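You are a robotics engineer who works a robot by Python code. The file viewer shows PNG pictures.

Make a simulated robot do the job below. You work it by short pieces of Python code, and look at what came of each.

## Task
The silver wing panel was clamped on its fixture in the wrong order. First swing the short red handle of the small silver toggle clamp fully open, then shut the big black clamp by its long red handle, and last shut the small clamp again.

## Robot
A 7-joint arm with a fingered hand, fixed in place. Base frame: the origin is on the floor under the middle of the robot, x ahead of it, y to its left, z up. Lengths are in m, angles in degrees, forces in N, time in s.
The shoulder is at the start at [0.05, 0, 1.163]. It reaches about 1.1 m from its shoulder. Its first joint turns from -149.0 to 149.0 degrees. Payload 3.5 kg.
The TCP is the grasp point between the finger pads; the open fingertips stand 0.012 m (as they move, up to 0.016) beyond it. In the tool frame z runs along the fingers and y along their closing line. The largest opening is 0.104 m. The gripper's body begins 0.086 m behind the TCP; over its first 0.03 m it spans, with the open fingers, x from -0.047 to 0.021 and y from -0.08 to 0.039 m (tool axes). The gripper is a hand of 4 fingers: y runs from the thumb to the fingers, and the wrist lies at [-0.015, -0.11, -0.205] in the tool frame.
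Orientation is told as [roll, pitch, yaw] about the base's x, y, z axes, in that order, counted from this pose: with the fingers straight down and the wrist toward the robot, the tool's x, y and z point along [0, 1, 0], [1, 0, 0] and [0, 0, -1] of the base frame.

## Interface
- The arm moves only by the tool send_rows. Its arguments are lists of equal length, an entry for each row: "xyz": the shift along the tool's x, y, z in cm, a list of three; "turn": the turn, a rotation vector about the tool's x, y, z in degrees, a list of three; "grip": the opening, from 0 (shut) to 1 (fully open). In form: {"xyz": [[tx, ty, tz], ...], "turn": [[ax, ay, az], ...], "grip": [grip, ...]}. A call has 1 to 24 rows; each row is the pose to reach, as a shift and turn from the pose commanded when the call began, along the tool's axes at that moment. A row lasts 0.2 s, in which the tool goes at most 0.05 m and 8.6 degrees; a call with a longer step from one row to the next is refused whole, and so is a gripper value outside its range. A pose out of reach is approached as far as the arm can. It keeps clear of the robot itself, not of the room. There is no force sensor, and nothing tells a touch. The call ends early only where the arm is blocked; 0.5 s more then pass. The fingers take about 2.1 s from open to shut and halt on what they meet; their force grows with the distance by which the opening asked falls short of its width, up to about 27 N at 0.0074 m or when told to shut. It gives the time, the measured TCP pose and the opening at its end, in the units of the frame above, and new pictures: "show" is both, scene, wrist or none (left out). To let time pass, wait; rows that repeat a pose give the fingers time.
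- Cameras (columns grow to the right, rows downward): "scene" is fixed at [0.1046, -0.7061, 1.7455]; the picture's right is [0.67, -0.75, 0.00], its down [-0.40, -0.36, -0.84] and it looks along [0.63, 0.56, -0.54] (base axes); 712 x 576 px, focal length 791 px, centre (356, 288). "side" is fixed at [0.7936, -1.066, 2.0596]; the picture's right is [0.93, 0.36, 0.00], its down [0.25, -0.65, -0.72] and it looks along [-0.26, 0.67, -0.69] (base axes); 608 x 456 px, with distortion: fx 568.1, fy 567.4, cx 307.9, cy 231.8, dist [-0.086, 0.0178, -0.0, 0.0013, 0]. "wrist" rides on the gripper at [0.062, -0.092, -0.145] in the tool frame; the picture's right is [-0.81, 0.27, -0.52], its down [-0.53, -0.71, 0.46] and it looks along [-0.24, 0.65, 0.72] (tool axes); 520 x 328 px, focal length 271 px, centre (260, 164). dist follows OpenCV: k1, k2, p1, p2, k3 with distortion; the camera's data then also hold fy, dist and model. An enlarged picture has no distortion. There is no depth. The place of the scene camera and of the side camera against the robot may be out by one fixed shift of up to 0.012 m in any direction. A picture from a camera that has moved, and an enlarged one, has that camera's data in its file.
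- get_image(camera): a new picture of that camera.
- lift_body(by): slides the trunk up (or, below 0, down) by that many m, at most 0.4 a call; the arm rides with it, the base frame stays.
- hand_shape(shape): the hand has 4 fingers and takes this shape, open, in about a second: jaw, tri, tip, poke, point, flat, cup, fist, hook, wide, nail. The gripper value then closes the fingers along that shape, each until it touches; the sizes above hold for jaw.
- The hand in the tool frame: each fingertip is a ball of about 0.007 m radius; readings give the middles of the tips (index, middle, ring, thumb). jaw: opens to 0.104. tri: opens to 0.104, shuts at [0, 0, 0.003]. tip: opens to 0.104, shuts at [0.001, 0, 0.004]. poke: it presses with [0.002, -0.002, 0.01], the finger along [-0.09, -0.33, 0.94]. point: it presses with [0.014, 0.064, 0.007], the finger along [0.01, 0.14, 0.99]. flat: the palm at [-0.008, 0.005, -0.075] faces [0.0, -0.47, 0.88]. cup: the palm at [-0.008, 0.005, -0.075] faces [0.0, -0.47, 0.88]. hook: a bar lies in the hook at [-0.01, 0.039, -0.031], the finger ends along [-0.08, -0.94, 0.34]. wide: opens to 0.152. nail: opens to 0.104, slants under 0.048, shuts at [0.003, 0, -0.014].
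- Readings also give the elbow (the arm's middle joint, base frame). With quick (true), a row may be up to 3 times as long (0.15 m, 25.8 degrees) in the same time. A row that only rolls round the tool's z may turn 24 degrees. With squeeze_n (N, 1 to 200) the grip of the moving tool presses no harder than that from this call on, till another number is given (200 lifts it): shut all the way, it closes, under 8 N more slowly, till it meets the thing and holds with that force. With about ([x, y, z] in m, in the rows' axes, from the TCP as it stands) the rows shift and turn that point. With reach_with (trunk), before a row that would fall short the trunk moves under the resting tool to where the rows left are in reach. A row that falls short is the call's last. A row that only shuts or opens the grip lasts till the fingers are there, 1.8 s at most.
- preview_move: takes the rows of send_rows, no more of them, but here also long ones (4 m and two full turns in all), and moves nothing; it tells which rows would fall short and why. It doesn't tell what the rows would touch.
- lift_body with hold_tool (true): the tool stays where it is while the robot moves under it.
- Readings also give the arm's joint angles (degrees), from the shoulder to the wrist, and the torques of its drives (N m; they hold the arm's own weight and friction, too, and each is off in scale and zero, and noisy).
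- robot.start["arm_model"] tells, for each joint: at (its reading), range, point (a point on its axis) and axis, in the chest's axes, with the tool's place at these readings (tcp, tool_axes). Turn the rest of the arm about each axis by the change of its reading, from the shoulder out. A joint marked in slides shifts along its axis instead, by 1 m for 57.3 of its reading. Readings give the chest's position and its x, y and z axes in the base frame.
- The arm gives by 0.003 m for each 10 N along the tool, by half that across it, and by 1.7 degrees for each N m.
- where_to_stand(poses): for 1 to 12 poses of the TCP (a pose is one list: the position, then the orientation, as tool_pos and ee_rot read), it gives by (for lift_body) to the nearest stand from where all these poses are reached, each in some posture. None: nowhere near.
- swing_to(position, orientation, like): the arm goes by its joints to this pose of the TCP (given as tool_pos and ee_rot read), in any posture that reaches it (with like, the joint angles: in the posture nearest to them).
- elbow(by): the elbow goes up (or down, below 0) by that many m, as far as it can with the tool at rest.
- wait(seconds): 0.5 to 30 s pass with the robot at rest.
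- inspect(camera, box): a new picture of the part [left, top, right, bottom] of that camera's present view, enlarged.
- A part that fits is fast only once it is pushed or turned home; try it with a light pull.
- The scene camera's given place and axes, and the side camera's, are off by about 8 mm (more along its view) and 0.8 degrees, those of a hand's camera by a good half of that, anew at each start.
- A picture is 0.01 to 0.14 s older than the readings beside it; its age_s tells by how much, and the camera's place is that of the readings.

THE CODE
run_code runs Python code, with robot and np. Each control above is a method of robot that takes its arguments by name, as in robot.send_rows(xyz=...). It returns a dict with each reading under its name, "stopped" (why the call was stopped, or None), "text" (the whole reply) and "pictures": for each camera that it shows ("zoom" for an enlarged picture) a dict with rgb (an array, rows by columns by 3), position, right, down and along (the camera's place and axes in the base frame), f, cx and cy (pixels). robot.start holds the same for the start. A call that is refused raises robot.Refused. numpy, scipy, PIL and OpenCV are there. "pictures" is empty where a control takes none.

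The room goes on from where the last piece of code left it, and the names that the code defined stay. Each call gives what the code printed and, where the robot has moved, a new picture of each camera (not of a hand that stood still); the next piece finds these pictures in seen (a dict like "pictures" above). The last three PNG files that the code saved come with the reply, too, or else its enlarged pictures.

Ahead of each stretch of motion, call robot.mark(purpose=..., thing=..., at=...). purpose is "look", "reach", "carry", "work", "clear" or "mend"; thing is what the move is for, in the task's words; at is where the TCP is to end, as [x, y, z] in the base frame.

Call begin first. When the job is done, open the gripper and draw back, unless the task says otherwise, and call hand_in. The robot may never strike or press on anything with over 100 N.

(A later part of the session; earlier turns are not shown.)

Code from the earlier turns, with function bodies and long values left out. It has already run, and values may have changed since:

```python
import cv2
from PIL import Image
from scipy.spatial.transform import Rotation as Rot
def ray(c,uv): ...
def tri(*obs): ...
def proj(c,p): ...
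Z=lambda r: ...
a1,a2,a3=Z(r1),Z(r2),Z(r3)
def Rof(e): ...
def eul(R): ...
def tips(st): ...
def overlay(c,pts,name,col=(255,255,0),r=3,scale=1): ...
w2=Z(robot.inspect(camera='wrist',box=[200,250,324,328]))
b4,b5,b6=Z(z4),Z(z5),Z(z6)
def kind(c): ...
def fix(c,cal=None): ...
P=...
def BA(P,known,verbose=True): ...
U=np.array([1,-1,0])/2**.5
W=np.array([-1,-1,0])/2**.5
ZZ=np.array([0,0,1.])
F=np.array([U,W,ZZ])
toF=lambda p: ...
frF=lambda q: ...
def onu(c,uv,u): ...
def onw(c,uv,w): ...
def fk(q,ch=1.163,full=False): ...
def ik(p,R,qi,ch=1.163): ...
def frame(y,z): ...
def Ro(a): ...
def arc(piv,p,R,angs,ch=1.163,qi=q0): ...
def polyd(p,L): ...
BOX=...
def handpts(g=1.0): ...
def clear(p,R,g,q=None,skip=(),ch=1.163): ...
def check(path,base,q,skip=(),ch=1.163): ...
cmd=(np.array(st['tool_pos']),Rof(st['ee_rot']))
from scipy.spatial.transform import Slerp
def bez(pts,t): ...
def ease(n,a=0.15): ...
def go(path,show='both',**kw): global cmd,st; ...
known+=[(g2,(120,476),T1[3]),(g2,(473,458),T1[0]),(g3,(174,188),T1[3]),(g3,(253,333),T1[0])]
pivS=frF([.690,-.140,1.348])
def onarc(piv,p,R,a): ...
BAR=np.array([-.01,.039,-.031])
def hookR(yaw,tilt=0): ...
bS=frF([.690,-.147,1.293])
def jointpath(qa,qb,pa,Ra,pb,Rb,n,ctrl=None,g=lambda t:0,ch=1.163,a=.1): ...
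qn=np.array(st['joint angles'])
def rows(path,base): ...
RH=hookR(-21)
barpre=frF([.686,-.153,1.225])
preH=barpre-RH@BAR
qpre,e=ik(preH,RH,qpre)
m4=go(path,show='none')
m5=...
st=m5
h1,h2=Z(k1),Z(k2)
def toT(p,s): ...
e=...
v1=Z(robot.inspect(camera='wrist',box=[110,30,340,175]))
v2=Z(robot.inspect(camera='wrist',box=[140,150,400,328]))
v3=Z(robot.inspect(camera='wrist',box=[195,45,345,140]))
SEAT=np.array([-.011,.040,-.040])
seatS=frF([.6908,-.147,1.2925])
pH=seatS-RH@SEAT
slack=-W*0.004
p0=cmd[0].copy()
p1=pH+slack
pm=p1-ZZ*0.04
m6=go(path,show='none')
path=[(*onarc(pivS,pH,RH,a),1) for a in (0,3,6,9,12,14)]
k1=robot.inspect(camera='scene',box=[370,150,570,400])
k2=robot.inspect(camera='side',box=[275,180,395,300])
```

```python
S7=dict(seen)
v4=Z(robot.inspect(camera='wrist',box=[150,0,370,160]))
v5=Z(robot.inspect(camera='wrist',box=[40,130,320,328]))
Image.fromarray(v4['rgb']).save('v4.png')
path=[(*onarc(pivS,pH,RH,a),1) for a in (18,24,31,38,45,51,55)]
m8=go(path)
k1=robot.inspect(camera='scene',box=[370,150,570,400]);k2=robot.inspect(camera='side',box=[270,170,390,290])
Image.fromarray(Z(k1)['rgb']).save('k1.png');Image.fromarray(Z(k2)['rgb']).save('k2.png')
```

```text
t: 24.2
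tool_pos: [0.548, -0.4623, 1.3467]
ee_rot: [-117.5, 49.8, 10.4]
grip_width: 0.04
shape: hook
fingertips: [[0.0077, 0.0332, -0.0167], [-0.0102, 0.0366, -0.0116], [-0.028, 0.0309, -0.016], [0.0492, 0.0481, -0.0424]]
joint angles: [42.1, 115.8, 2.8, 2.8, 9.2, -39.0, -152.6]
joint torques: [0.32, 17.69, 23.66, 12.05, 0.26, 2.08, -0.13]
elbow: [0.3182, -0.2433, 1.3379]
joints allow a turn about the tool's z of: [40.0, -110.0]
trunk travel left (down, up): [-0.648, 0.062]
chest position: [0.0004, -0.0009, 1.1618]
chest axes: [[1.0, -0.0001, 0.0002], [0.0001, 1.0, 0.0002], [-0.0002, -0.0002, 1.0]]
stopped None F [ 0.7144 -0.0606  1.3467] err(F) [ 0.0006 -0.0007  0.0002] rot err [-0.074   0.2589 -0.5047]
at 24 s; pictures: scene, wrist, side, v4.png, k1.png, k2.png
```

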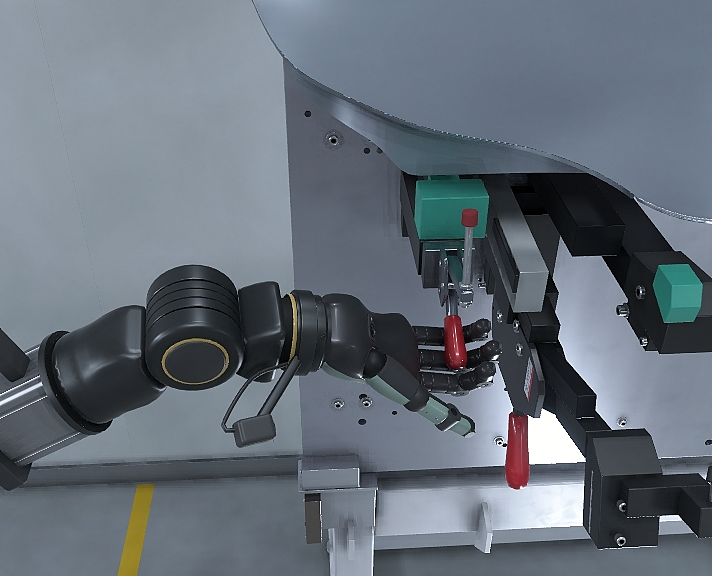

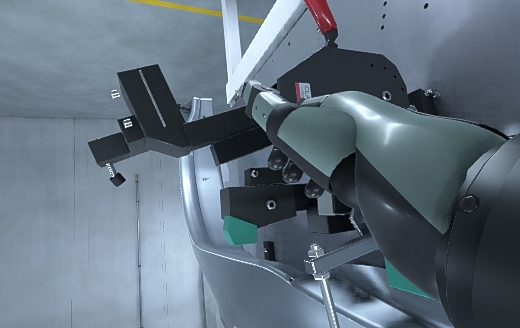

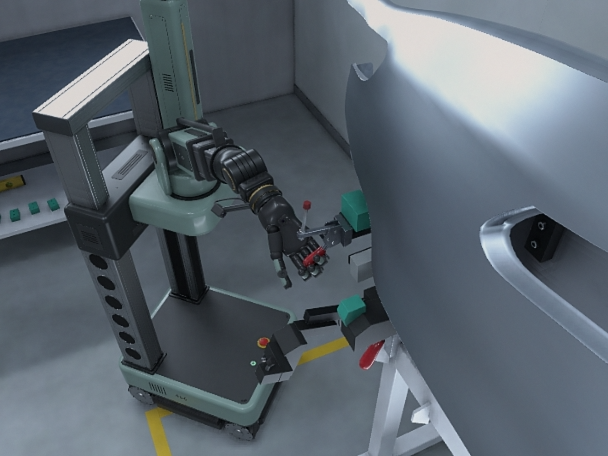

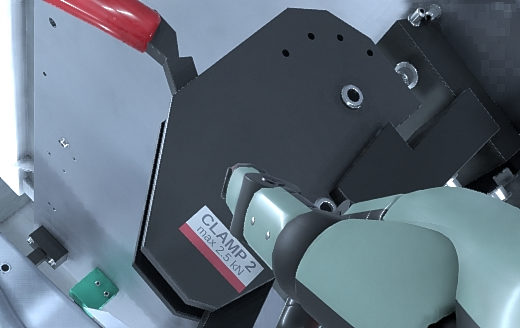

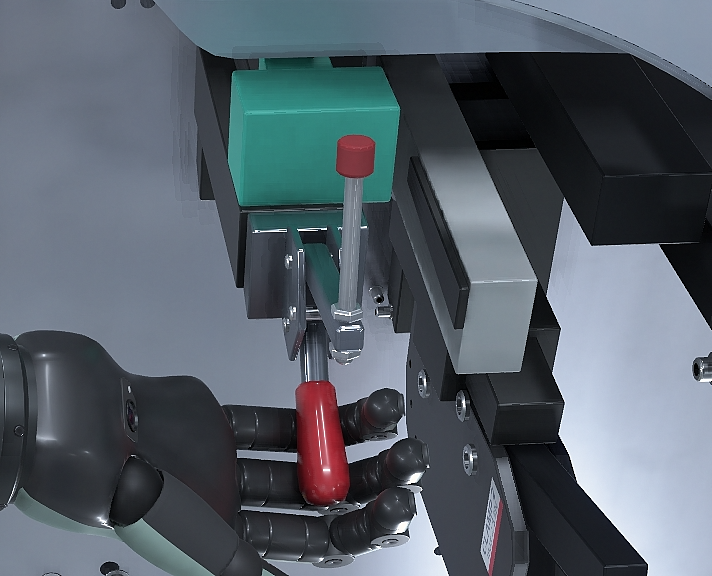

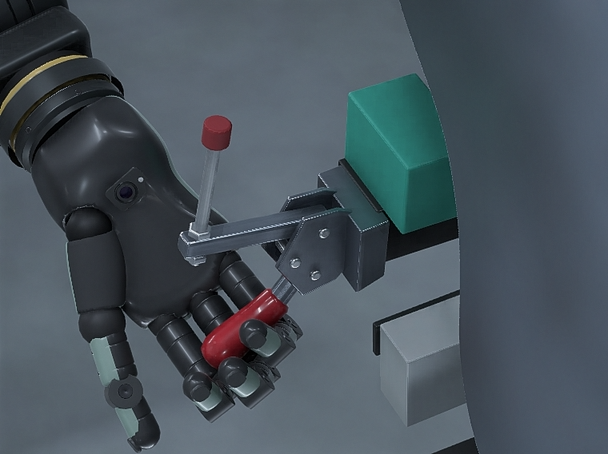

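```python
S8=dict(seen);c1,c2=Z(k1),Z(k2)
def red_blobs(c,minarea=60):
    im=c['rgb'].astype(int);m=((im[...,0]>70)&(im[...,0]>1.6*im[...,1])&(im[...,0]>1.4*im[...,2])).astype(np.uint8)
    n,l,s,ce=cv2.connectedComponentsWithStats(m)
    return [(ce[i],s[i]) for i in range(1,n) if s[i,4]>minarea]
print(red_blobs(c1),red_blobs(c2))
pad=tri((fix(c1),(356,156)),(fix(c2),(217,133)));print('pad',toF(pad[0]),pad[1])
he=tri((fix(c1),(325,481)),(fix(c2),(221,350)));print('handle end',toF(he[0]),he[1])
def angS(p):  # handle angle from the shut state, from the end-ball centre (F coords)
    return np.degrees(np.arctan2(p[1]+.140,1.348-p[2])-np.arctan2(-.1473+.140,1.348-1.2891))
print('handle',angS(toF(he[0])))
pad0=onu(a1,(296,86),0.6903);print(pad0)
A=lambda p:np.degrees(np.arctan2(p[1]+.1439,p[2]-1.374))
print('arm',A(toF(pad[0]))-A(pad0),np.hypot(pad0[1]+.1439,pad0[2]-1.374),np.hypot(toF(pad[0])[1]+.1439,toF(pad[0])[2]-1.374))
```

```text
[(array([355.1655, 155.8324]), array([ 337,  135,   38,   43, 1420], dtype=int32)), (array([321.2803, 442.3842]), array([ 296,  381,   54,  121, 4766], dtype=int32)), (array([495.0781, 537.9792]), array([489, 502,  13,  74, 192], dtype=int32))] [(array([215.4269, 132.0623]), array([202, 116,  29,  34, 787], dtype=int32)), (array([237.5389, 327.0215]), array([ 201,  289,   84,   77, 2045], dtype=int32))]
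pad [ 0.691  -0.094   1.4458] [0.0002, 0.0002]
handle end [ 0.6905 -0.0961  1.3085] [0.0002, 0.0002]
handle 55.104596570971104
[ 0.6903 -0.2055  1.4351]
arm 80.01074791558148 0.08670899494091176 0.0874311383425932
at 24 s; pictures: none, as the robot has not moved
```

```python
def measS(show=True):
    c1=Z(robot.inspect(camera='scene',box=[370,150,570,400]));c2=Z(robot.inspect(camera='side',box=[270,170,390,290]))
    b1_,b2_=red_blobs(c1),red_blobs(c2)
    print([np.round(b[0],1) for b in b1_],[np.round(b[0],1) for b in b2_])
    pad=toF(tri((fix(c1),b1_[0][0]),(fix(c2),b2_[0][0]))[0]);print('pad',pad,'arm',A(pad)-A(pad0))
    return c1,c2
path=[(*onarc(pivS,pH,RH,a),1) for a in (58,61,63)]
m9=go(path)
c1,c2=measS()
```

```text
t: 25.4
tool_pos: [0.5489, -0.4612, 1.3569]
ee_rot: [-125.9, 56.3, 3.6]
grip_width: 0.0399
shape: hook
fingertips: [[0.0077, 0.0332, -0.0167], [-0.0094, 0.0374, -0.0113], [-0.0276, 0.0324, -0.0144], [0.0492, 0.0481, -0.0424]]
joint angles: [41.4, 116.8, 2.9, 2.9, 4.9, -40.9, -157.0]
joint torques: [1.79, 18.24, 25.55, 13.28, -0.1, 2.38, -0.23]
elbow: [0.3184, -0.2385, 1.3476]
joints allow a turn about the tool's z of: [40.0, -110.0]
trunk travel left (down, up): [-0.648, 0.062]
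chest position: [0.0007, -0.0007, 1.1618]
chest axes: [[1.0, 0.0001, 0.0], [-0.0001, 1.0, 0.0], [0.0, 0.0, 1.0]]
stopped None F [ 0.7142 -0.062   1.3569] err(F) [ 0.0004 -0.0015 -0.0007] rot err [-0.2928  0.3189 -0.5356]
[array([361.7, 238.4]), array([323.3, 442.2]), array([495. , 537.9])] [array([173.4, 178.2]), array([231.1, 324.5])]
pad [ 0.6905 -0.0735  1.4272] arm 98.16770847031914
at 25 s; pictures: scene, wrist, side, 061_zoom.png, 062_zoom.png
```

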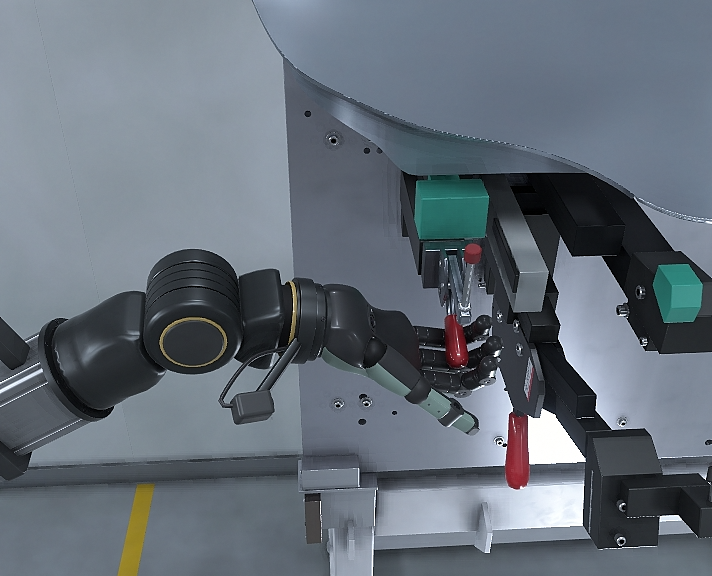

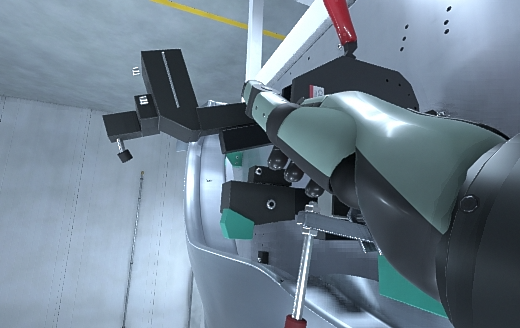

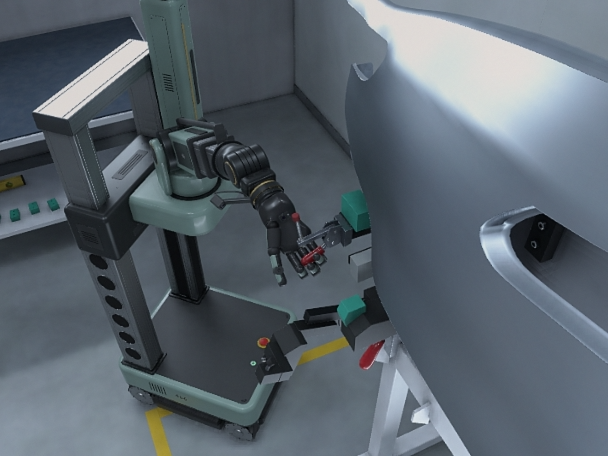

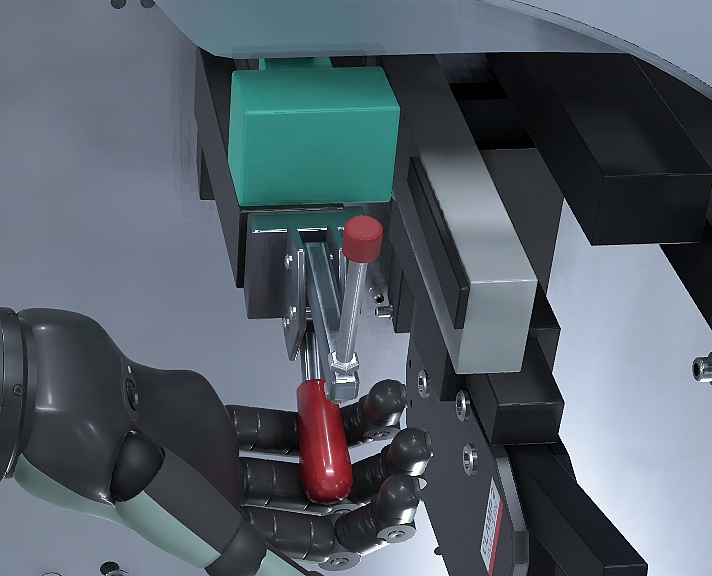

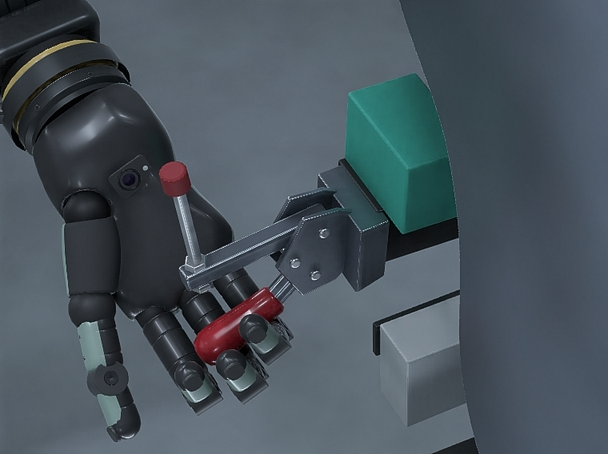

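```python
path=[(*onarc(pivS,pH,RH,a),1) for a in (65,66.5)]
m10=go(path)
c1,c2=measS()
```

```text
t: 26.4
tool_pos: [0.55, -0.4599, 1.3609]
ee_rot: [-130.0, 58.5, 0.4]
grip_width: 0.0398
shape: hook
fingertips: [[0.0077, 0.0332, -0.0167], [-0.0104, 0.0371, -0.0113], [-0.0273, 0.0312, -0.0159], [0.0492, 0.0481, -0.0424]]
joint angles: [41.0, 117.2, 3.0, 3.0, 3.0, -41.5, -158.4]
joint torques: [4.03, 21.84, 28.33, 15.31, -0.32, 3.59, -0.26]
elbow: [0.3212, -0.2336, 1.3455]
joints allow a turn about the tool's z of: [40.0, -110.0]
trunk travel left (down, up): [-0.648, 0.062]
chest position: [0.0014, -0.0001, 1.1625]
chest axes: [[1.0, 0.0001, -0.0006], [-0.0001, 1.0, 0.0], [0.0006, 0.0, 1.0]]
stopped None F [ 0.7141 -0.0637  1.3609] err(F) [ 0.0003 -0.0025 -0.0016] rot err [ 0.094   0.458  -0.2581]
[array([361.7, 238.4]), array([323.5, 441.9]), array([495. , 538.1])] [array([173.4, 178.2]), array([230.9, 324.1])]
pad [ 0.6905 -0.0735  1.4271] arm 98.16718057574452
at 26 s; pictures: scene, wrist, side, 065_zoom.png, 066_zoom.png
```

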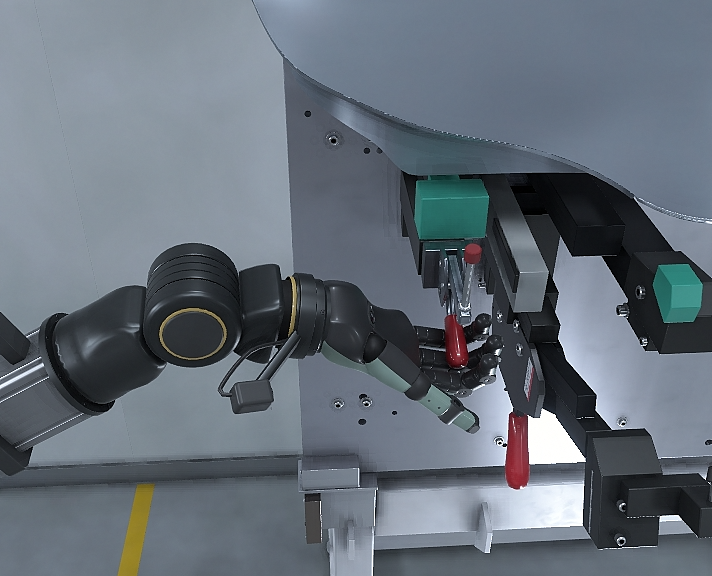

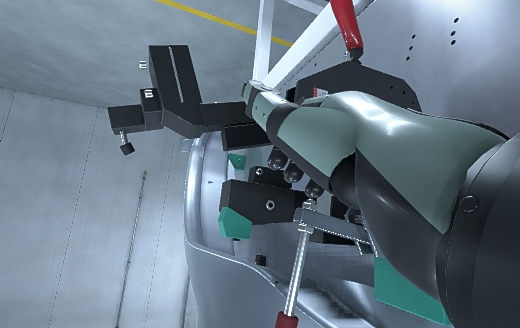

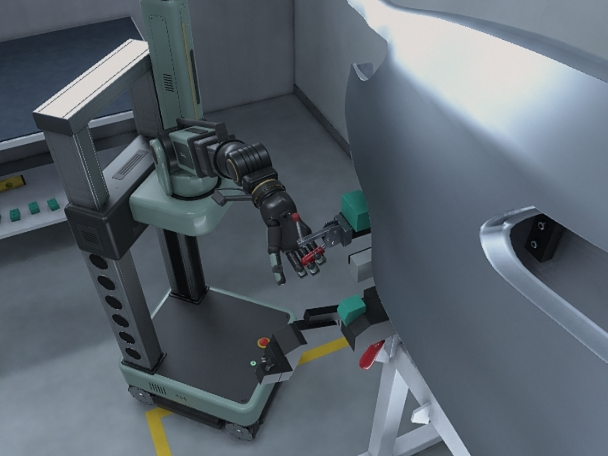

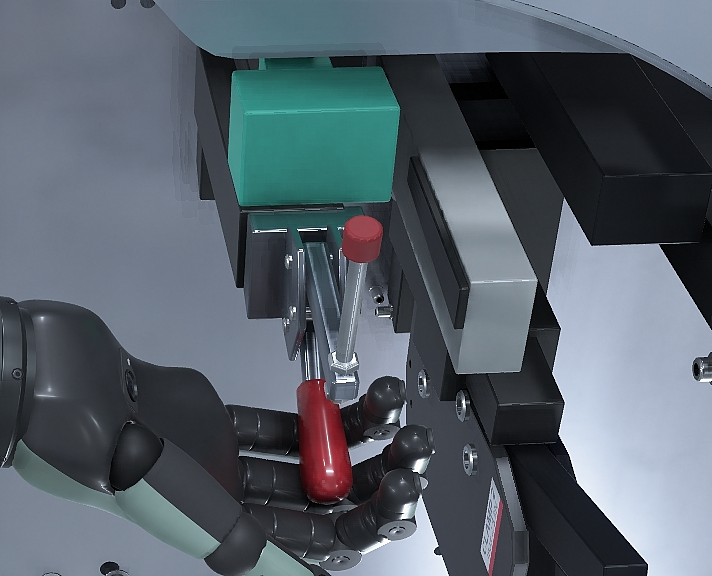

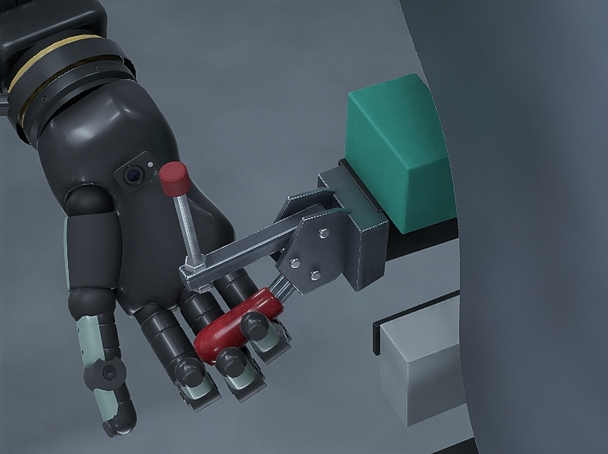

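```python
S10=dict(seen)
P['scr0']=[(b4,(186,110)),(v3,(392,167)),(v4,(352,97))]
for i,(a,b,c) in enumerate(zip([(191,260),(175,208),(167,145),(165,74)],[(275,130),(306,85),(349,71),(400,81)],[(286,53),(311,37),(340,37),(370,53)])):
    P['ph%d'%i]=[(b4,a),(v3,b),(v4,c)]
P['lab_tl'].append((v4,(208,206)));P['lab_tr'].append((v4,(263,269)))
P['lab_tl'].append((v2,(238,39)));P['lab_tr'].append((v2,(297,77)))
P['bh_end'].append((v1,(53,85)))
known=[k for k in known if k[0] is not w2]
CAL,X=BA(P,known,verbose=False);print(CAL)
for k in ['scr0','scr1','scr2','ph0','ph1','ph2','ph3','lab_tl','lab_tr','bh_end','sh_end','riv_L_low']: print(k,toF(X[k]),tri(*[(fix(c),uv) for c,uv in P[k]])[1])
# rectified side view of the big clamp on the plane u=const
def rect(c,u,name,w0=-.33,w1=.12,z0=1.03,z1=1.40,s=2000):
    c=fix(c);ws=np.arange(w0,w1,1/s);zs=np.arange(z1,z0,-1/s);Wg,Zg=np.meshgrid(ws,zs)
    Pp=u*U+Wg[...,None]*W+Zg[...,None]*ZZ-c['position'];d=Pp@c['along']
    mx=(c['cx']+c['f']*(Pp@c['right'])/d).astype(np.float32);my=(c['cy']+c['f']*(Pp@c['down'])/d).astype(np.float32)
    im=cv2.remap(c['rgb'],mx,my,cv2.INTER_CUBIC);im=(255*(im/255.)**.6).astype(np.uint8)
    for w in np.arange(np.ceil(w0/.05)*.05,w1,.05):
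        x=int((w-w0)*s);cv2.line(im,(x,0),(x,im.shape[0]),(255,255,0),1);cv2.putText(im,'%.2f'%w,(x+2,12),0,.4,(255,255,0))
    for z in np.arange(np.ceil(z0/.05)*.05,z1,.05):
        y=int((z1-z)*s);cv2.line(im,(0,y),(im.shape[1],y),(255,255,0),1);cv2.putText(im,'%.2f'%z,(2,y-2),0,.4,(255,255,0))
    Image.fromarray(im).save(name)
rect(S7['wrist'],.785,'ra.png');rect(v1,.787,'rb.png');rect(v4,.772,'rc.png')
```

```text
[[-0.0003  0.0087  0.014  -0.0183  0.0046  0.0101]
 [-0.0007  0.0096  0.0049  0.0009  0.0075  0.0111]
 [ 0.0003  0.0003 -0.0105 -0.0029 -0.0089  0.0004]]
scr0 [ 0.7694 -0.2617  1.2271] [0.0001, 0.0009, 0.0009]
scr1 [ 0.7695 -0.2003  1.2599] [0.0005, 0.0005]
scr2 [ 0.7696 -0.1805  1.2464] [0.0, 0.0]
ph0 [ 0.7713 -0.2477  1.1878] [0.0001, 0.0004, 0.0004]
ph1 [ 0.7716 -0.2686  1.1892] [0.0, 0.0005, 0.0006]
ph2 [ 0.7715 -0.2841  1.1989] [0.0002, 0.0005, 0.0004]
ph3 [ 0.7715 -0.294   1.2158] [0.0002, 0.0006, 0.0004]
lab_tl [ 0.7711 -0.1526  1.2195] [0.0001, 0.0002, 0.0003, 0.0003]
lab_tr [ 0.7714 -0.1522  1.2591] [0.0001, 0.0002, 0.0009, 0.0009]
bh_end [ 0.7871 -0.1768  1.0676] [0.0006, 0.0004, 0.0003]
sh_end [ 0.6897 -0.1464  1.2889] [0.0004, 0.0001, 0.0004, 0.0001]
riv_L_low [ 0.6794 -0.1386  1.3478] [0.0004, 0.0004, 0.0002]
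at 26 s; pictures: ra.png, rb.png, rc.png
```

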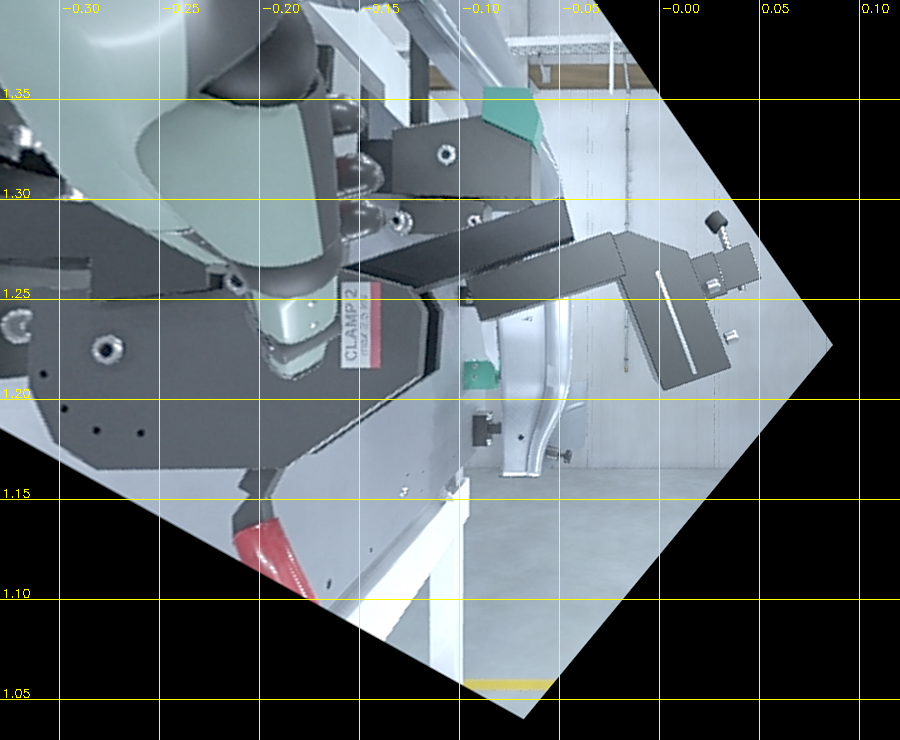

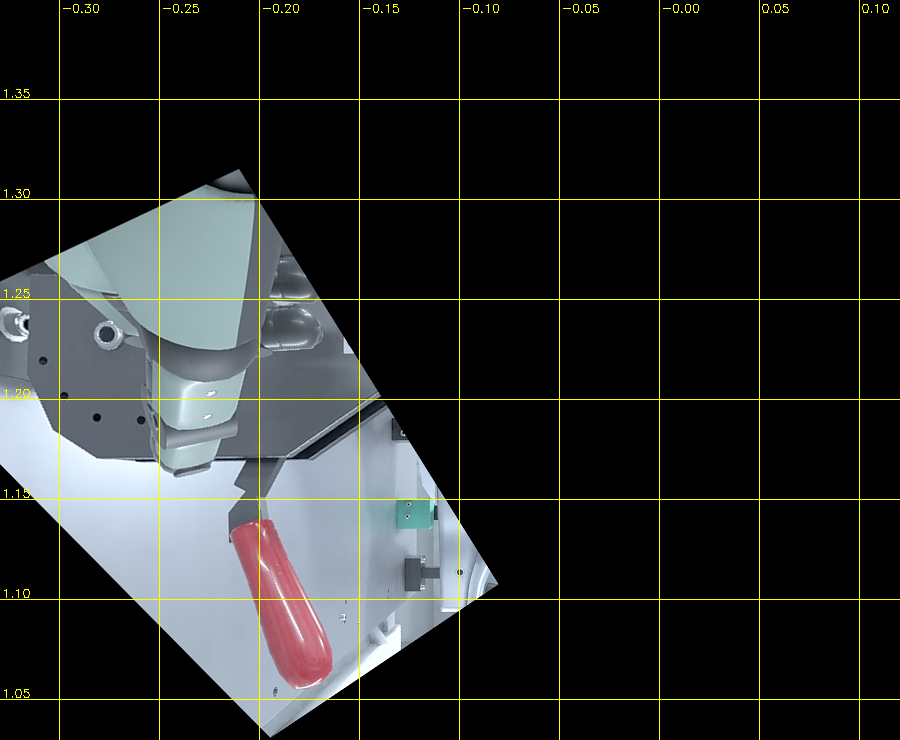

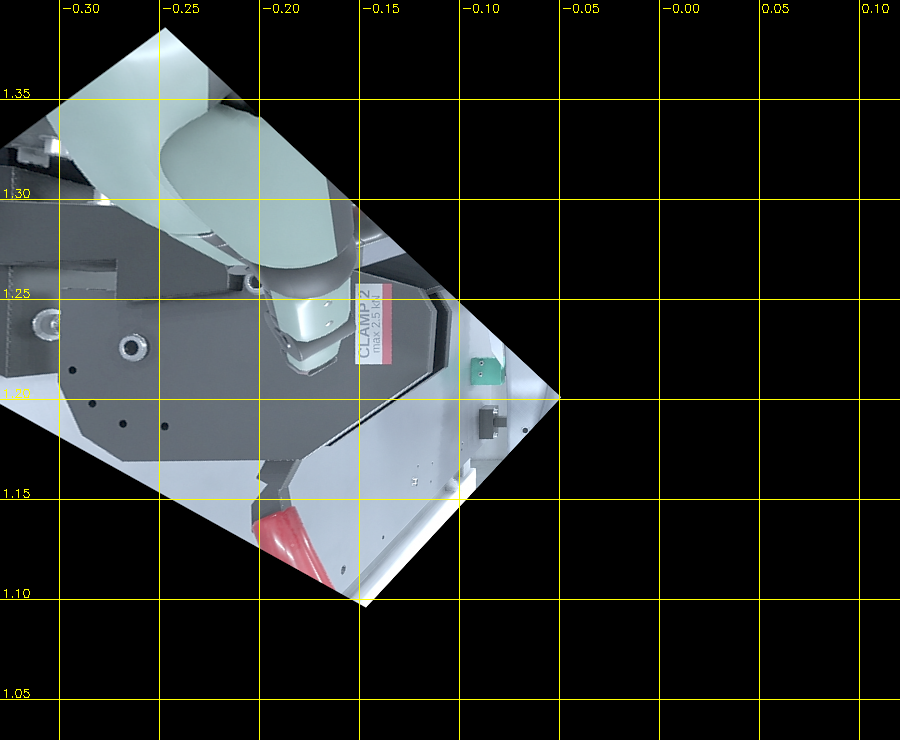

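```python
print([onu(v1,q,.787) for q in [(53,85),(228,133)]])
endB=np.array([.7873,-.1772,1.0676]);topB=np.array([.7873,-.2035,1.136])
aB=np.degrees(np.arctan2(endB[1]-topB[1],topB[2]-endB[2]));print(aB)
dB=frF(endB-topB);dB/=np.linalg.norm(dB)
SEATB=np.array([-.011,.0365,-.040])
seatB=frF(endB)-dB*0.022
pivB=frF([.7873,-.178,1.225])
qn=np.array(st['joint angles'])
for ch in (1.163,1.08,1.0):
  for yaw in (-10,-21,-32):
    R=Ro(aB)@hookR(yaw);p=seatB-R@SEATB
    q=np.array([35,95,4,4,10,-20,-130.]);out=[]
    for a,off in [(0,frF([-.06,-.04,0])),(0,0),(20,0),(45,0),(70,0),(90,0)]:
        pp,RR=onarc(pivB,p,R,a);q,e=ik(pp+off,RR,q,ch);out.append('%s %.1f'%(np.round(q[4:]).astype(int),e))
    print(ch,yaw,' | '.join(out))
```

```text
[array([ 0.787 , -0.1766,  1.0676]), array([ 0.787 , -0.2055,  1.1363])]
21.0318976444745
1.163 -10 [  62  -17 -172] 0.5 | [  61  -21 -172] 1.0 | [  42  -26 -172] 0.4 | [  17  -33 -172] 0.2 | [  -8  -39 -172] 0.7 | [ -29  -43 -172] 1.6
1.163 -21 [  61   -1 -171] 0.0 | [  61   -6 -172] 0.5 | [  39  -11 -170] 0.0 | [  13  -18 -168] 0.0 | [  -9  -25 -172] 0.3 | [ -29  -29 -172] 1.2
1.163 -32 [  62   14 -172] 0.5 | [  61    9 -171] 0.0 | [  41    4 -172] 0.6 | [ -29   -5 -127] 0.0 | [ -14  -10 -167] 0.0 | [ -29  -14 -172] 0.7
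1.08 -10 [  46  -22 -156] 0.0 | [  55  -26 -165] 0.0 | [  35  -33 -165] 0.0 | [  15  -41 -170] 0.0 | [  -8  -47 -172] 1.0 | [ -29  -50 -172] 2.5
1.08 -21 [   7  -10 -117] 0.0 | [  35  -12 -145] 0.0 | [  23  -19 -153] 0.0 | [   9  -27 -164] 0.0 | [  -9  -33 -172] 0.6 | [ -29  -36 -172] 2.1
1.08 -32 [-72 -14 -40] 0.0 | [-61  -9 -50] 0.0 | [ -31   -9 -100] 0.0 | [ -10  -13 -146] 0.0 | [  -9  -19 -172] 0.1 | [ -29  -22 -172] 1.7
1.0 -10 [  34  -29 -143] 0.0 | [  44  -31 -152] 0.0 | [  30  -39 -158] 0.0 | [  13  -48 -167] 0.0 | [  -8  -54 -172] 1.3 | [ -29  -56 -172] 3.4
1.0 -21 [   4  -19 -114] 0.0 | [  21  -19 -131] 0.0 | [  16  -26 -146] 0.0 | [   7  -35 -162] 0.0 | [  -9  -40 -172] 0.9 | [ -29  -42 -172] 3.0
1.0 -32 [-46 -19 -66] 0.0 | [-32 -15 -80] 0.0 | [ -16  -16 -115] 0.0 | [  -6  -21 -150] 0.0 | [  -9  -26 -172] 0.4 | [ -29  -28 -172] 2.6
at 26 s; pictures: none, as the robot has not moved
```

```python
def hookpts():
    s=[]
    for x,dy,dz in ((.0077,0,0),(-.011,.003,.004),(-.0285,0,0)):
        J=[np.array([x,.031,-.079]),np.array([x,.059+dy,-.046+dz*.7]),np.array([x,.051+dy,-.020+dz]),np.array([x,.031+dy*1.5,-.0155+dz*1.2])]
        for a,b in zip(J[:-1],J[1:]):
            for t in (0,.33,.66,1): s.append((*(a+(b-a)*t),.0085))
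    for t in np.linspace(0,1,6): s.append((*(np.array([.02,-.02,-.09])*(1-t)+np.array([.049,.048,-.0424])*t),.016-.007*t))
    for x in (-.03,-.012,.005):
        s+=[(x,.02,-.088,.017),(x,-.01,-.1,.02),(x,-.035,-.11,.022)]
    s+=[(-.013,-.045,-.125,.037),(-.015,-.075,-.16,.042),(-.015,-.11,-.205,.05),(.062,-.092,-.145,.025)]
    return np.array(s)
HP=hookpts()
CAPS={'bh':(endB,topB,.0125),'sh':(np.array([.6903,-.0925,1.3135]),np.array([.6903,-.124,1.331]),.0093),
      'sarm':(np.array([.6903,-.144,1.374]),np.array([.6903,-.08,1.365]),.009),'sspin':(np.array([.6903,-.086,1.35]),np.array([.6903,-.0735,1.43]),.008)}
BOX2={k:v for k,v in BOX.items() if k not in('shandle','sarm','bhandle')}
BOX2['bbody']=([.769,-.35,1.169],[.805,-.11,1.30])
def clear2(p,R,pts=None,skip=()):
    s=HP if pts is None else pts
    c=(p+s[:,:3]@R.T)@F.T;r=s[:,3];res={}
    for n,(lo,hi) in BOX2.items():
        d=np.linalg.norm(np.maximum(0,np.maximum(np.array(lo)-c,c-np.array(hi))),axis=1)-r;res[n]=(d.min(),d.argmin())
    for n,(a,b,rr) in CAPS.items():
        t=np.clip((c-a)@(b-a)/((b-a)@(b-a)),0,1);d=np.linalg.norm(a+t[:,None]*(b-a)-c,axis=1)-r-rr;res[n]=(d.min(),d.argmin())
    o=sorted([(round(float(v[0]),4),k,int(v[1])) for k,v in res.items() if k not in skip]);return o[:2]
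def check2(path,base,q,ch,pts=None,skip=()):
    pp,RR=base;q=np.array(q,float)
    for p,R,g in path:
        q,e=ik(p,R,q,ch)
        print(np.round(toF(p),3),round(np.linalg.norm(p-pp),3),round(np.degrees(Rot.from_matrix(RR.T@R).magnitude()),1),np.round(q,0),round(e,2),clear2(p,R,pts,skip));pp,RR=p,R
    return q
tang=Ro(61)@W
pA=[(cmd[0]-tang*d+U*du,cmd[1],1) for d,du in ((.008,.001),(.02,.003),(.032,.004))]
qa=check2(pA,cmd,qn,1.163)
base2=(pA[-1][0]-ZZ*.09,cmd[1])
yawB=-19
RB=Ro(aB)@hookR(yawB);pB=seatB-RB@SEATB
nB=Ro(aB)@W
sl=Slerp([0,1],Rot.from_matrix([base2[1],RB]))
end=pB-nB*0.005
ts=ease(14,.15)
pBp=[(bez([base2[0],pB+frF([-.10,-.05,-.02]),pB-nB*.075+dB*.03,end],t),sl(min(1,t*1.4)).as_matrix(),1) for t in ts]
print();qb=check2(pBp,base2,qa,1.073)
```

```text
[ 0.715 -0.065  1.355] 0.008 0.0 [  41.  117.    3.    3.    4.  -41. -159.] 0.0 [(0.0028, 'sh', 14), (0.0094, 'sbody', 34)]
[ 0.717 -0.071  1.345] 0.012 0.0 [  40.  115.    3.    3.    3.  -40. -158.] 0.0 [(0.0054, 'sh', 35), (0.0101, 'sbody', 35)]
[ 0.718 -0.077  1.334] 0.012 0.0 [  39.  114.    3.    3.    1.  -39. -157.] 0.0 [(0.0088, 'sh', 35), (0.0165, 'sbody', 35)]

[ 0.718 -0.089  1.226] 0.022 2.4 [  38.  112.    3.    3.    1.  -37. -154.] 0.0 [(0.0385, 'bbody', 19), (0.0577, 'barm', 23)]
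[ 0.72  -0.11   1.192] 0.04 4.8 [  36.  108.    2.    2.   -1.  -32. -147.] 0.0 [(0.0381, 'bbody', 23), (0.0619, 'bh', 31)]
[ 0.725 -0.129  1.162] 0.036 4.9 [  34.  105.    2.    2.   -2.  -28. -141.] 0.0 [(0.0425, 'bbody', 35), (0.0429, 'bh', 19)]
[ 0.733 -0.144  1.136] 0.031 4.9 [  33.  101.    2.    2.   -2.  -24. -136.] 0.0 [(0.03, 'bh', 19), (0.0484, 'bbody', 35)]
[ 0.742 -0.156  1.115] 0.026 4.9 [  32.   99.    3.    3.   -1.  -20. -132.] 0.0 [(0.0222, 'bh', 23), (0.057, 'bbody', 35)]
[ 0.753 -0.165  1.098] 0.022 4.9 [  32.   97.    3.    3.    2.  -17. -130.] 0.0 [(0.0156, 'bh', 23), (0.0653, 'bbody', 35)]
[ 0.764 -0.171  1.085] 0.018 4.9 [  32.   95.    3.    3.    6.  -15. -129.] 0.0 [(0.0128, 'bh', 11), (0.0719, 'bbody', 35)]
[ 0.775 -0.174  1.076] 0.015 4.9 [  32.   94.    4.    4.   13.  -12. -132.] 0.0 [(0.0106, 'bh', 11), (0.0764, 'bbody', 35)]
[ 0.786 -0.174  1.072] 0.012 4.9 [  33.   93.    4.    4.   22.  -11. -136.] 0.0 [(0.0096, 'bh', 11), (0.0776, 'bbody', 35)]
[ 0.796 -0.171  1.07 ] 0.01 3.8 [  34.   93.    4.    4.   32.  -10. -142.] 0.0 [(0.0067, 'bh', 35), (0.0759, 'bbody', 35)]
[ 0.804 -0.165  1.073] 0.01 0.0 [  34.   93.    4.    4.   34.  -11. -145.] 0.0 [(0.0036, 'bh', 35), (0.0735, 'bbody', 35)]
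[ 0.81  -0.157  1.079] 0.012 0.0 [  35.   93.    4.    4.   36.  -12. -147.] 0.0 [(0.0005, 'bh', 35), (0.0676, 'bbody', 35)]
[ 0.813 -0.147  1.087] 0.014 0.0 [  36.   94.    4.    4.   38.  -13. -148.] 0.0 [(-0.0, 'bh', 11), (0.0588, 'bbody', 35)]
[ 0.813 -0.141  1.093] 0.008 0.0 [  37.   95.    4.    4.   38.  -14. -149.] 0.0 [(0.0012, 'bh', 10), (0.0532, 'bbody', 35)]
at 26 s; pictures: none, as the robot has not moved
```

```python
end=pB-nB*0.006+U*.001
pBp=[(bez([base2[0],pB+frF([-.10,-.07,-.02]),pB-nB*.075+dB*.025+U*.03,end],t),sl(min(1,t*1.4)).as_matrix(),1) for t in ts]
qb=check2(pBp,base2,qa,1.073)
```

```text
[ 0.718 -0.091  1.226] 0.023 2.4 [  38.  112.    3.    3.    0.  -37. -153.] 0.0 [(0.0383, 'bbody', 19), (0.0576, 'barm', 23)]
[ 0.721 -0.115  1.192] 0.042 4.8 [  35.  108.    2.    2.   -2.  -32. -146.] 0.0 [(0.0371, 'bbody', 23), (0.0586, 'bh', 31)]
[ 0.728 -0.136  1.162] 0.037 4.9 [  33.  105.    3.    3.   -4.  -28. -140.] 0.0 [(0.0379, 'bh', 19), (0.0399, 'bbody', 35)]
[ 0.737 -0.153  1.137] 0.032 4.9 [  32.  101.    3.    3.   -4.  -24. -134.] 0.0 [(0.0257, 'bh', 21), (0.0446, 'bbody', 35)]
[ 0.749 -0.165  1.116] 0.027 4.9 [  31.   99.    3.    3.   -3.  -20. -130.] 0.0 [(0.0165, 'bh', 23), (0.053, 'bbody', 35)]
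[ 0.762 -0.174  1.1  ] 0.023 4.9 [  31.   97.    3.    3.   -1.  -17. -127.] 0.0 [(0.0124, 'bh', 11), (0.0618, 'bbody', 35)]
[ 0.775 -0.179  1.087] 0.019 4.9 [  31.   95.    4.    4.    4.  -15. -127.] 0.0 [(0.0101, 'bh', 11), (0.0696, 'bbody', 35)]
[ 0.788 -0.181  1.078] 0.016 4.9 [  32.   94.    4.    4.   11.  -13. -129.] 0.0 [(0.0115, 'bh', 11), (0.0745, 'bbody', 35)]
[ 0.8   -0.179  1.073] 0.013 4.9 [  33.   93.    4.    4.   21.  -11. -135.] 0.0 [(0.0138, 'bh', 11), (0.0756, 'bbody', 35)]
[ 0.809 -0.175  1.072] 0.01 3.8 [  33.   93.    4.    4.   31.  -11. -141.] 0.0 [(0.0142, 'bh', 35), (0.0741, 'bbody', 35)]
[ 0.816 -0.168  1.074] 0.01 0.0 [  34.   93.    5.    5.   34.  -11. -144.] 0.0 [(0.0125, 'bh', 35), (0.0709, 'bbody', 43)]
[ 0.818 -0.159  1.08 ] 0.011 0.0 [  35.   93.    5.    5.   36.  -12. -146.] 0.0 [(0.0087, 'bh', 35), (0.0649, 'bbody', 43)]
[ 0.817 -0.148  1.088] 0.014 0.0 [  36.   94.    5.    5.   38.  -13. -148.] 0.0 [(0.004, 'bh', 11), (0.059, 'bbody', 35)]
[ 0.814 -0.142  1.093] 0.008 0.0 [  37.   95.    4.    4.   38.  -14. -148.] 0.0 [(0.0021, 'bh', 10), (0.0536, 'bbody', 35)]
at 26 s; pictures: none, as the robot has not moved
```

```python
robot.mark(purpose='clear',thing='short red handle of the small silver toggle clamp',at=base2[0].tolist())
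m11=go(pA,show='none')
robot.mark(purpose='reach',thing='long red handle of the big black clamp',at=pB.tolist())
m12=robot.lift_body(by=-0.09);print(m12['text']);st=m12
cmd=(cmd[0]-ZZ*.09,cmd[1]);print('err',toF(np.array(m12['tool_pos'])-cmd[0]))
c1,c2=measS()
```

```text
t: 27.7
tool_pos: [0.5621, -0.4533, 1.336]
ee_rot: [-129.8, 58.8, 1.0]
grip_width: 0.0395
shape: hook
fingertips: [[0.0077, 0.0332, -0.0167], [-0.01, 0.0372, -0.0112], [-0.0273, 0.0312, -0.0159], [0.0492, 0.0481, -0.0424]]
joint angles: [39.4, 114.3, 2.8, 2.8, 1.3, -38.8, -156.9]
joint torques: [-0.44, 15.05, 20.83, 10.95, 0.16, 1.38, -0.15]
elbow: [0.3289, -0.2283, 1.3265]
joints allow a turn about the tool's z of: [40.0, -120.0]
trunk travel left (down, up): [-0.648, 0.062]
chest position: [-0.0007, -0.0002, 1.1616]
chest axes: [[1.0, 0.0, 0.0006], [0.0, 1.0, 0.0001], [-0.0006, -0.0001, 1.0]]
stopped None F [ 0.718  -0.0769  1.336 ] err(F) [ 0.0002 -0.0002  0.0015] rot err [-0.0469  0.1739  0.1714]
t: 29.2
tool_pos: [0.5612, -0.4525, 1.2455]
ee_rot: [-129.8, 58.8, 1.0]
grip_width: 0.0395
shape: hook
fingertips: [[0.0077, 0.0332, -0.0167], [-0.01, 0.0372, -0.0112], [-0.0273, 0.0312, -0.0159], [0.0492, 0.0481, -0.0424]]
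joint angles: [39.4, 114.6, 2.8, 2.8, 1.2, -39.1, -156.8]
joint torques: [-0.8, 15.48, 21.33, 10.65, 0.12, 1.37, -0.22]
elbow: [0.3301, -0.2298, 1.2406]
trunk travel left (down, up): [-0.558, 0.152]
chest position: [-0.0004, -0.0001, 1.0703]
chest axes: [[1.0, 0.0, 0.0006], [0.0, 1.0, 0.0], [-0.0006, 0.0, 1.0]]
err [-0.001  -0.0001  0.001 ]
[array([361.7, 238.4]), array([321.7, 444.6]), array([495. , 538.1])] [array([173.6, 178.3]), array([235.8, 328.1])]
pad [ 0.6896 -0.0729  1.4261] arm 98.97152863649289
at 29 s; pictures: scene, wrist, side, 070_zoom.png, 071_zoom.png
```

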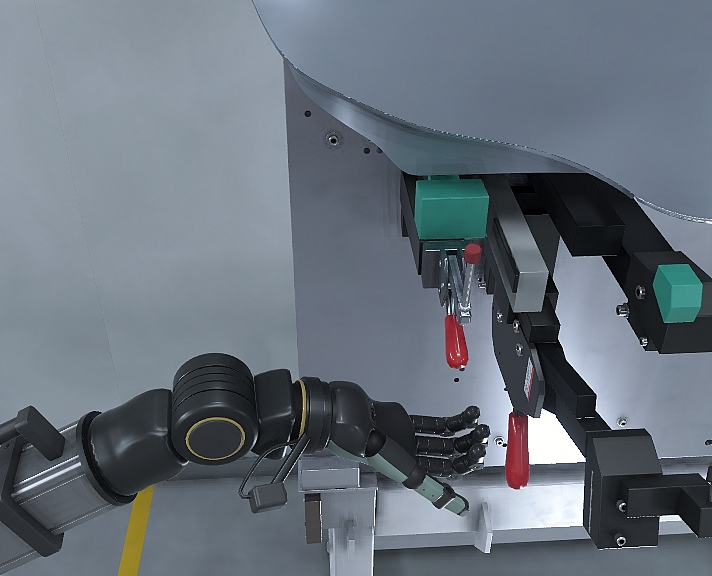

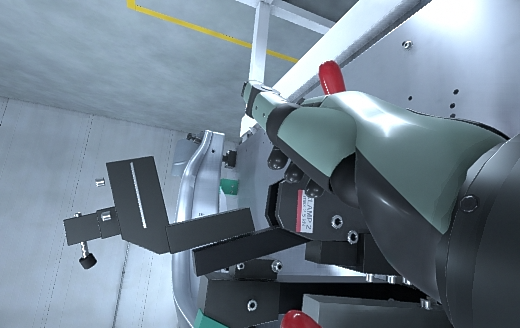

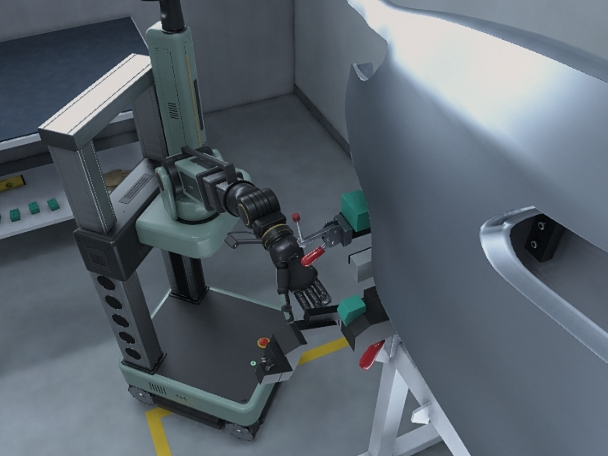

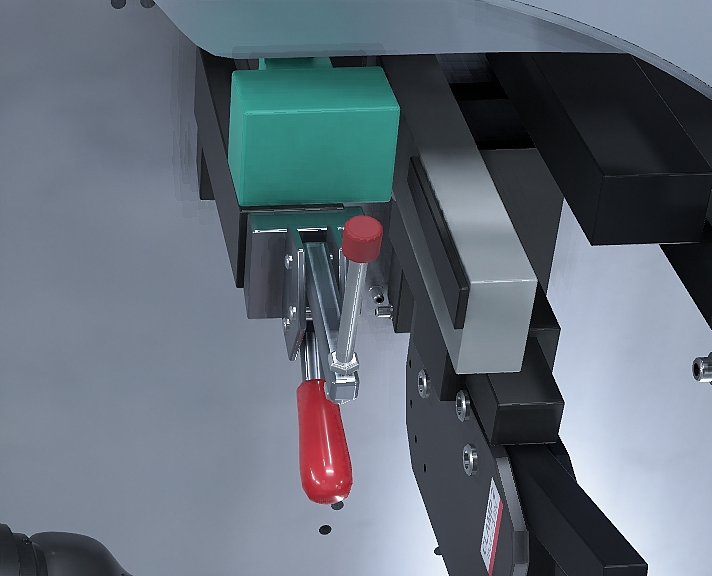

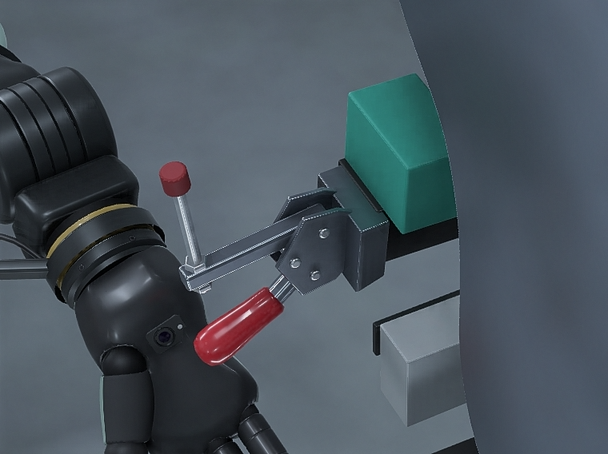

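```python
S12=dict(seen);so1,so2=c1,c2
print(robot.preview_move(**rows(pBp,cmd))['text'])
robot.mark(purpose='reach',thing='long red handle of the big black clamp',at=pB.tolist())
m13=go(pBp)
k1=robot.inspect(camera='scene',box=[420,370,620,540]);k2=robot.inspect(camera='side',box=[310,310,420,400]);k3=robot.inspect(camera='wrist',box=[200,90,420,300])
```

```text
every row is in reach
fingertips at the last pose, as now bent (base frame): [[0.695, -0.45, 1.072], [0.706, -0.449, 1.09], [0.703, -0.442, 1.107], [0.686, -0.432, 1.026]]
t: 32.4
tool_pos: [0.6775, -0.4749, 1.0928]
ee_rot: [-97.1, 19.7, 24.8]
grip_width: 0.0395
shape: hook
fingertips: [[0.0077, 0.0332, -0.0167], [-0.01, 0.0372, -0.0112], [-0.0273, 0.0312, -0.0159], [0.0492, 0.0481, -0.0424]]
joint angles: [36.9, 95.1, 4.5, 4.5, 37.9, -14.4, -148.0]
joint torques: [-0.25, 18.99, 3.43, 2.68, 0.35, 1.05, -0.14]
elbow: [0.4107, -0.273, 1.1131]
joints allow a turn about the tool's z of: [0.0, -160.0]
trunk travel left (down, up): [-0.558, 0.152]
chest position: [-0.0002, -0.0002, 1.0706]
chest axes: [[1.0, 0.0, 0.0005], [0.0, 1.0, 0.0001], [-0.0005, -0.0001, 1.0]]
stopped None F [ 0.8149 -0.1433  1.0928] err(F) [ 0.0006 -0.0009  0.    ] rot err [0.1394 0.016  0.0373]
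at 32 s; pictures: scene, wrist, side, 075_zoom.png, 076_zoom.png, 077_zoom.png
```

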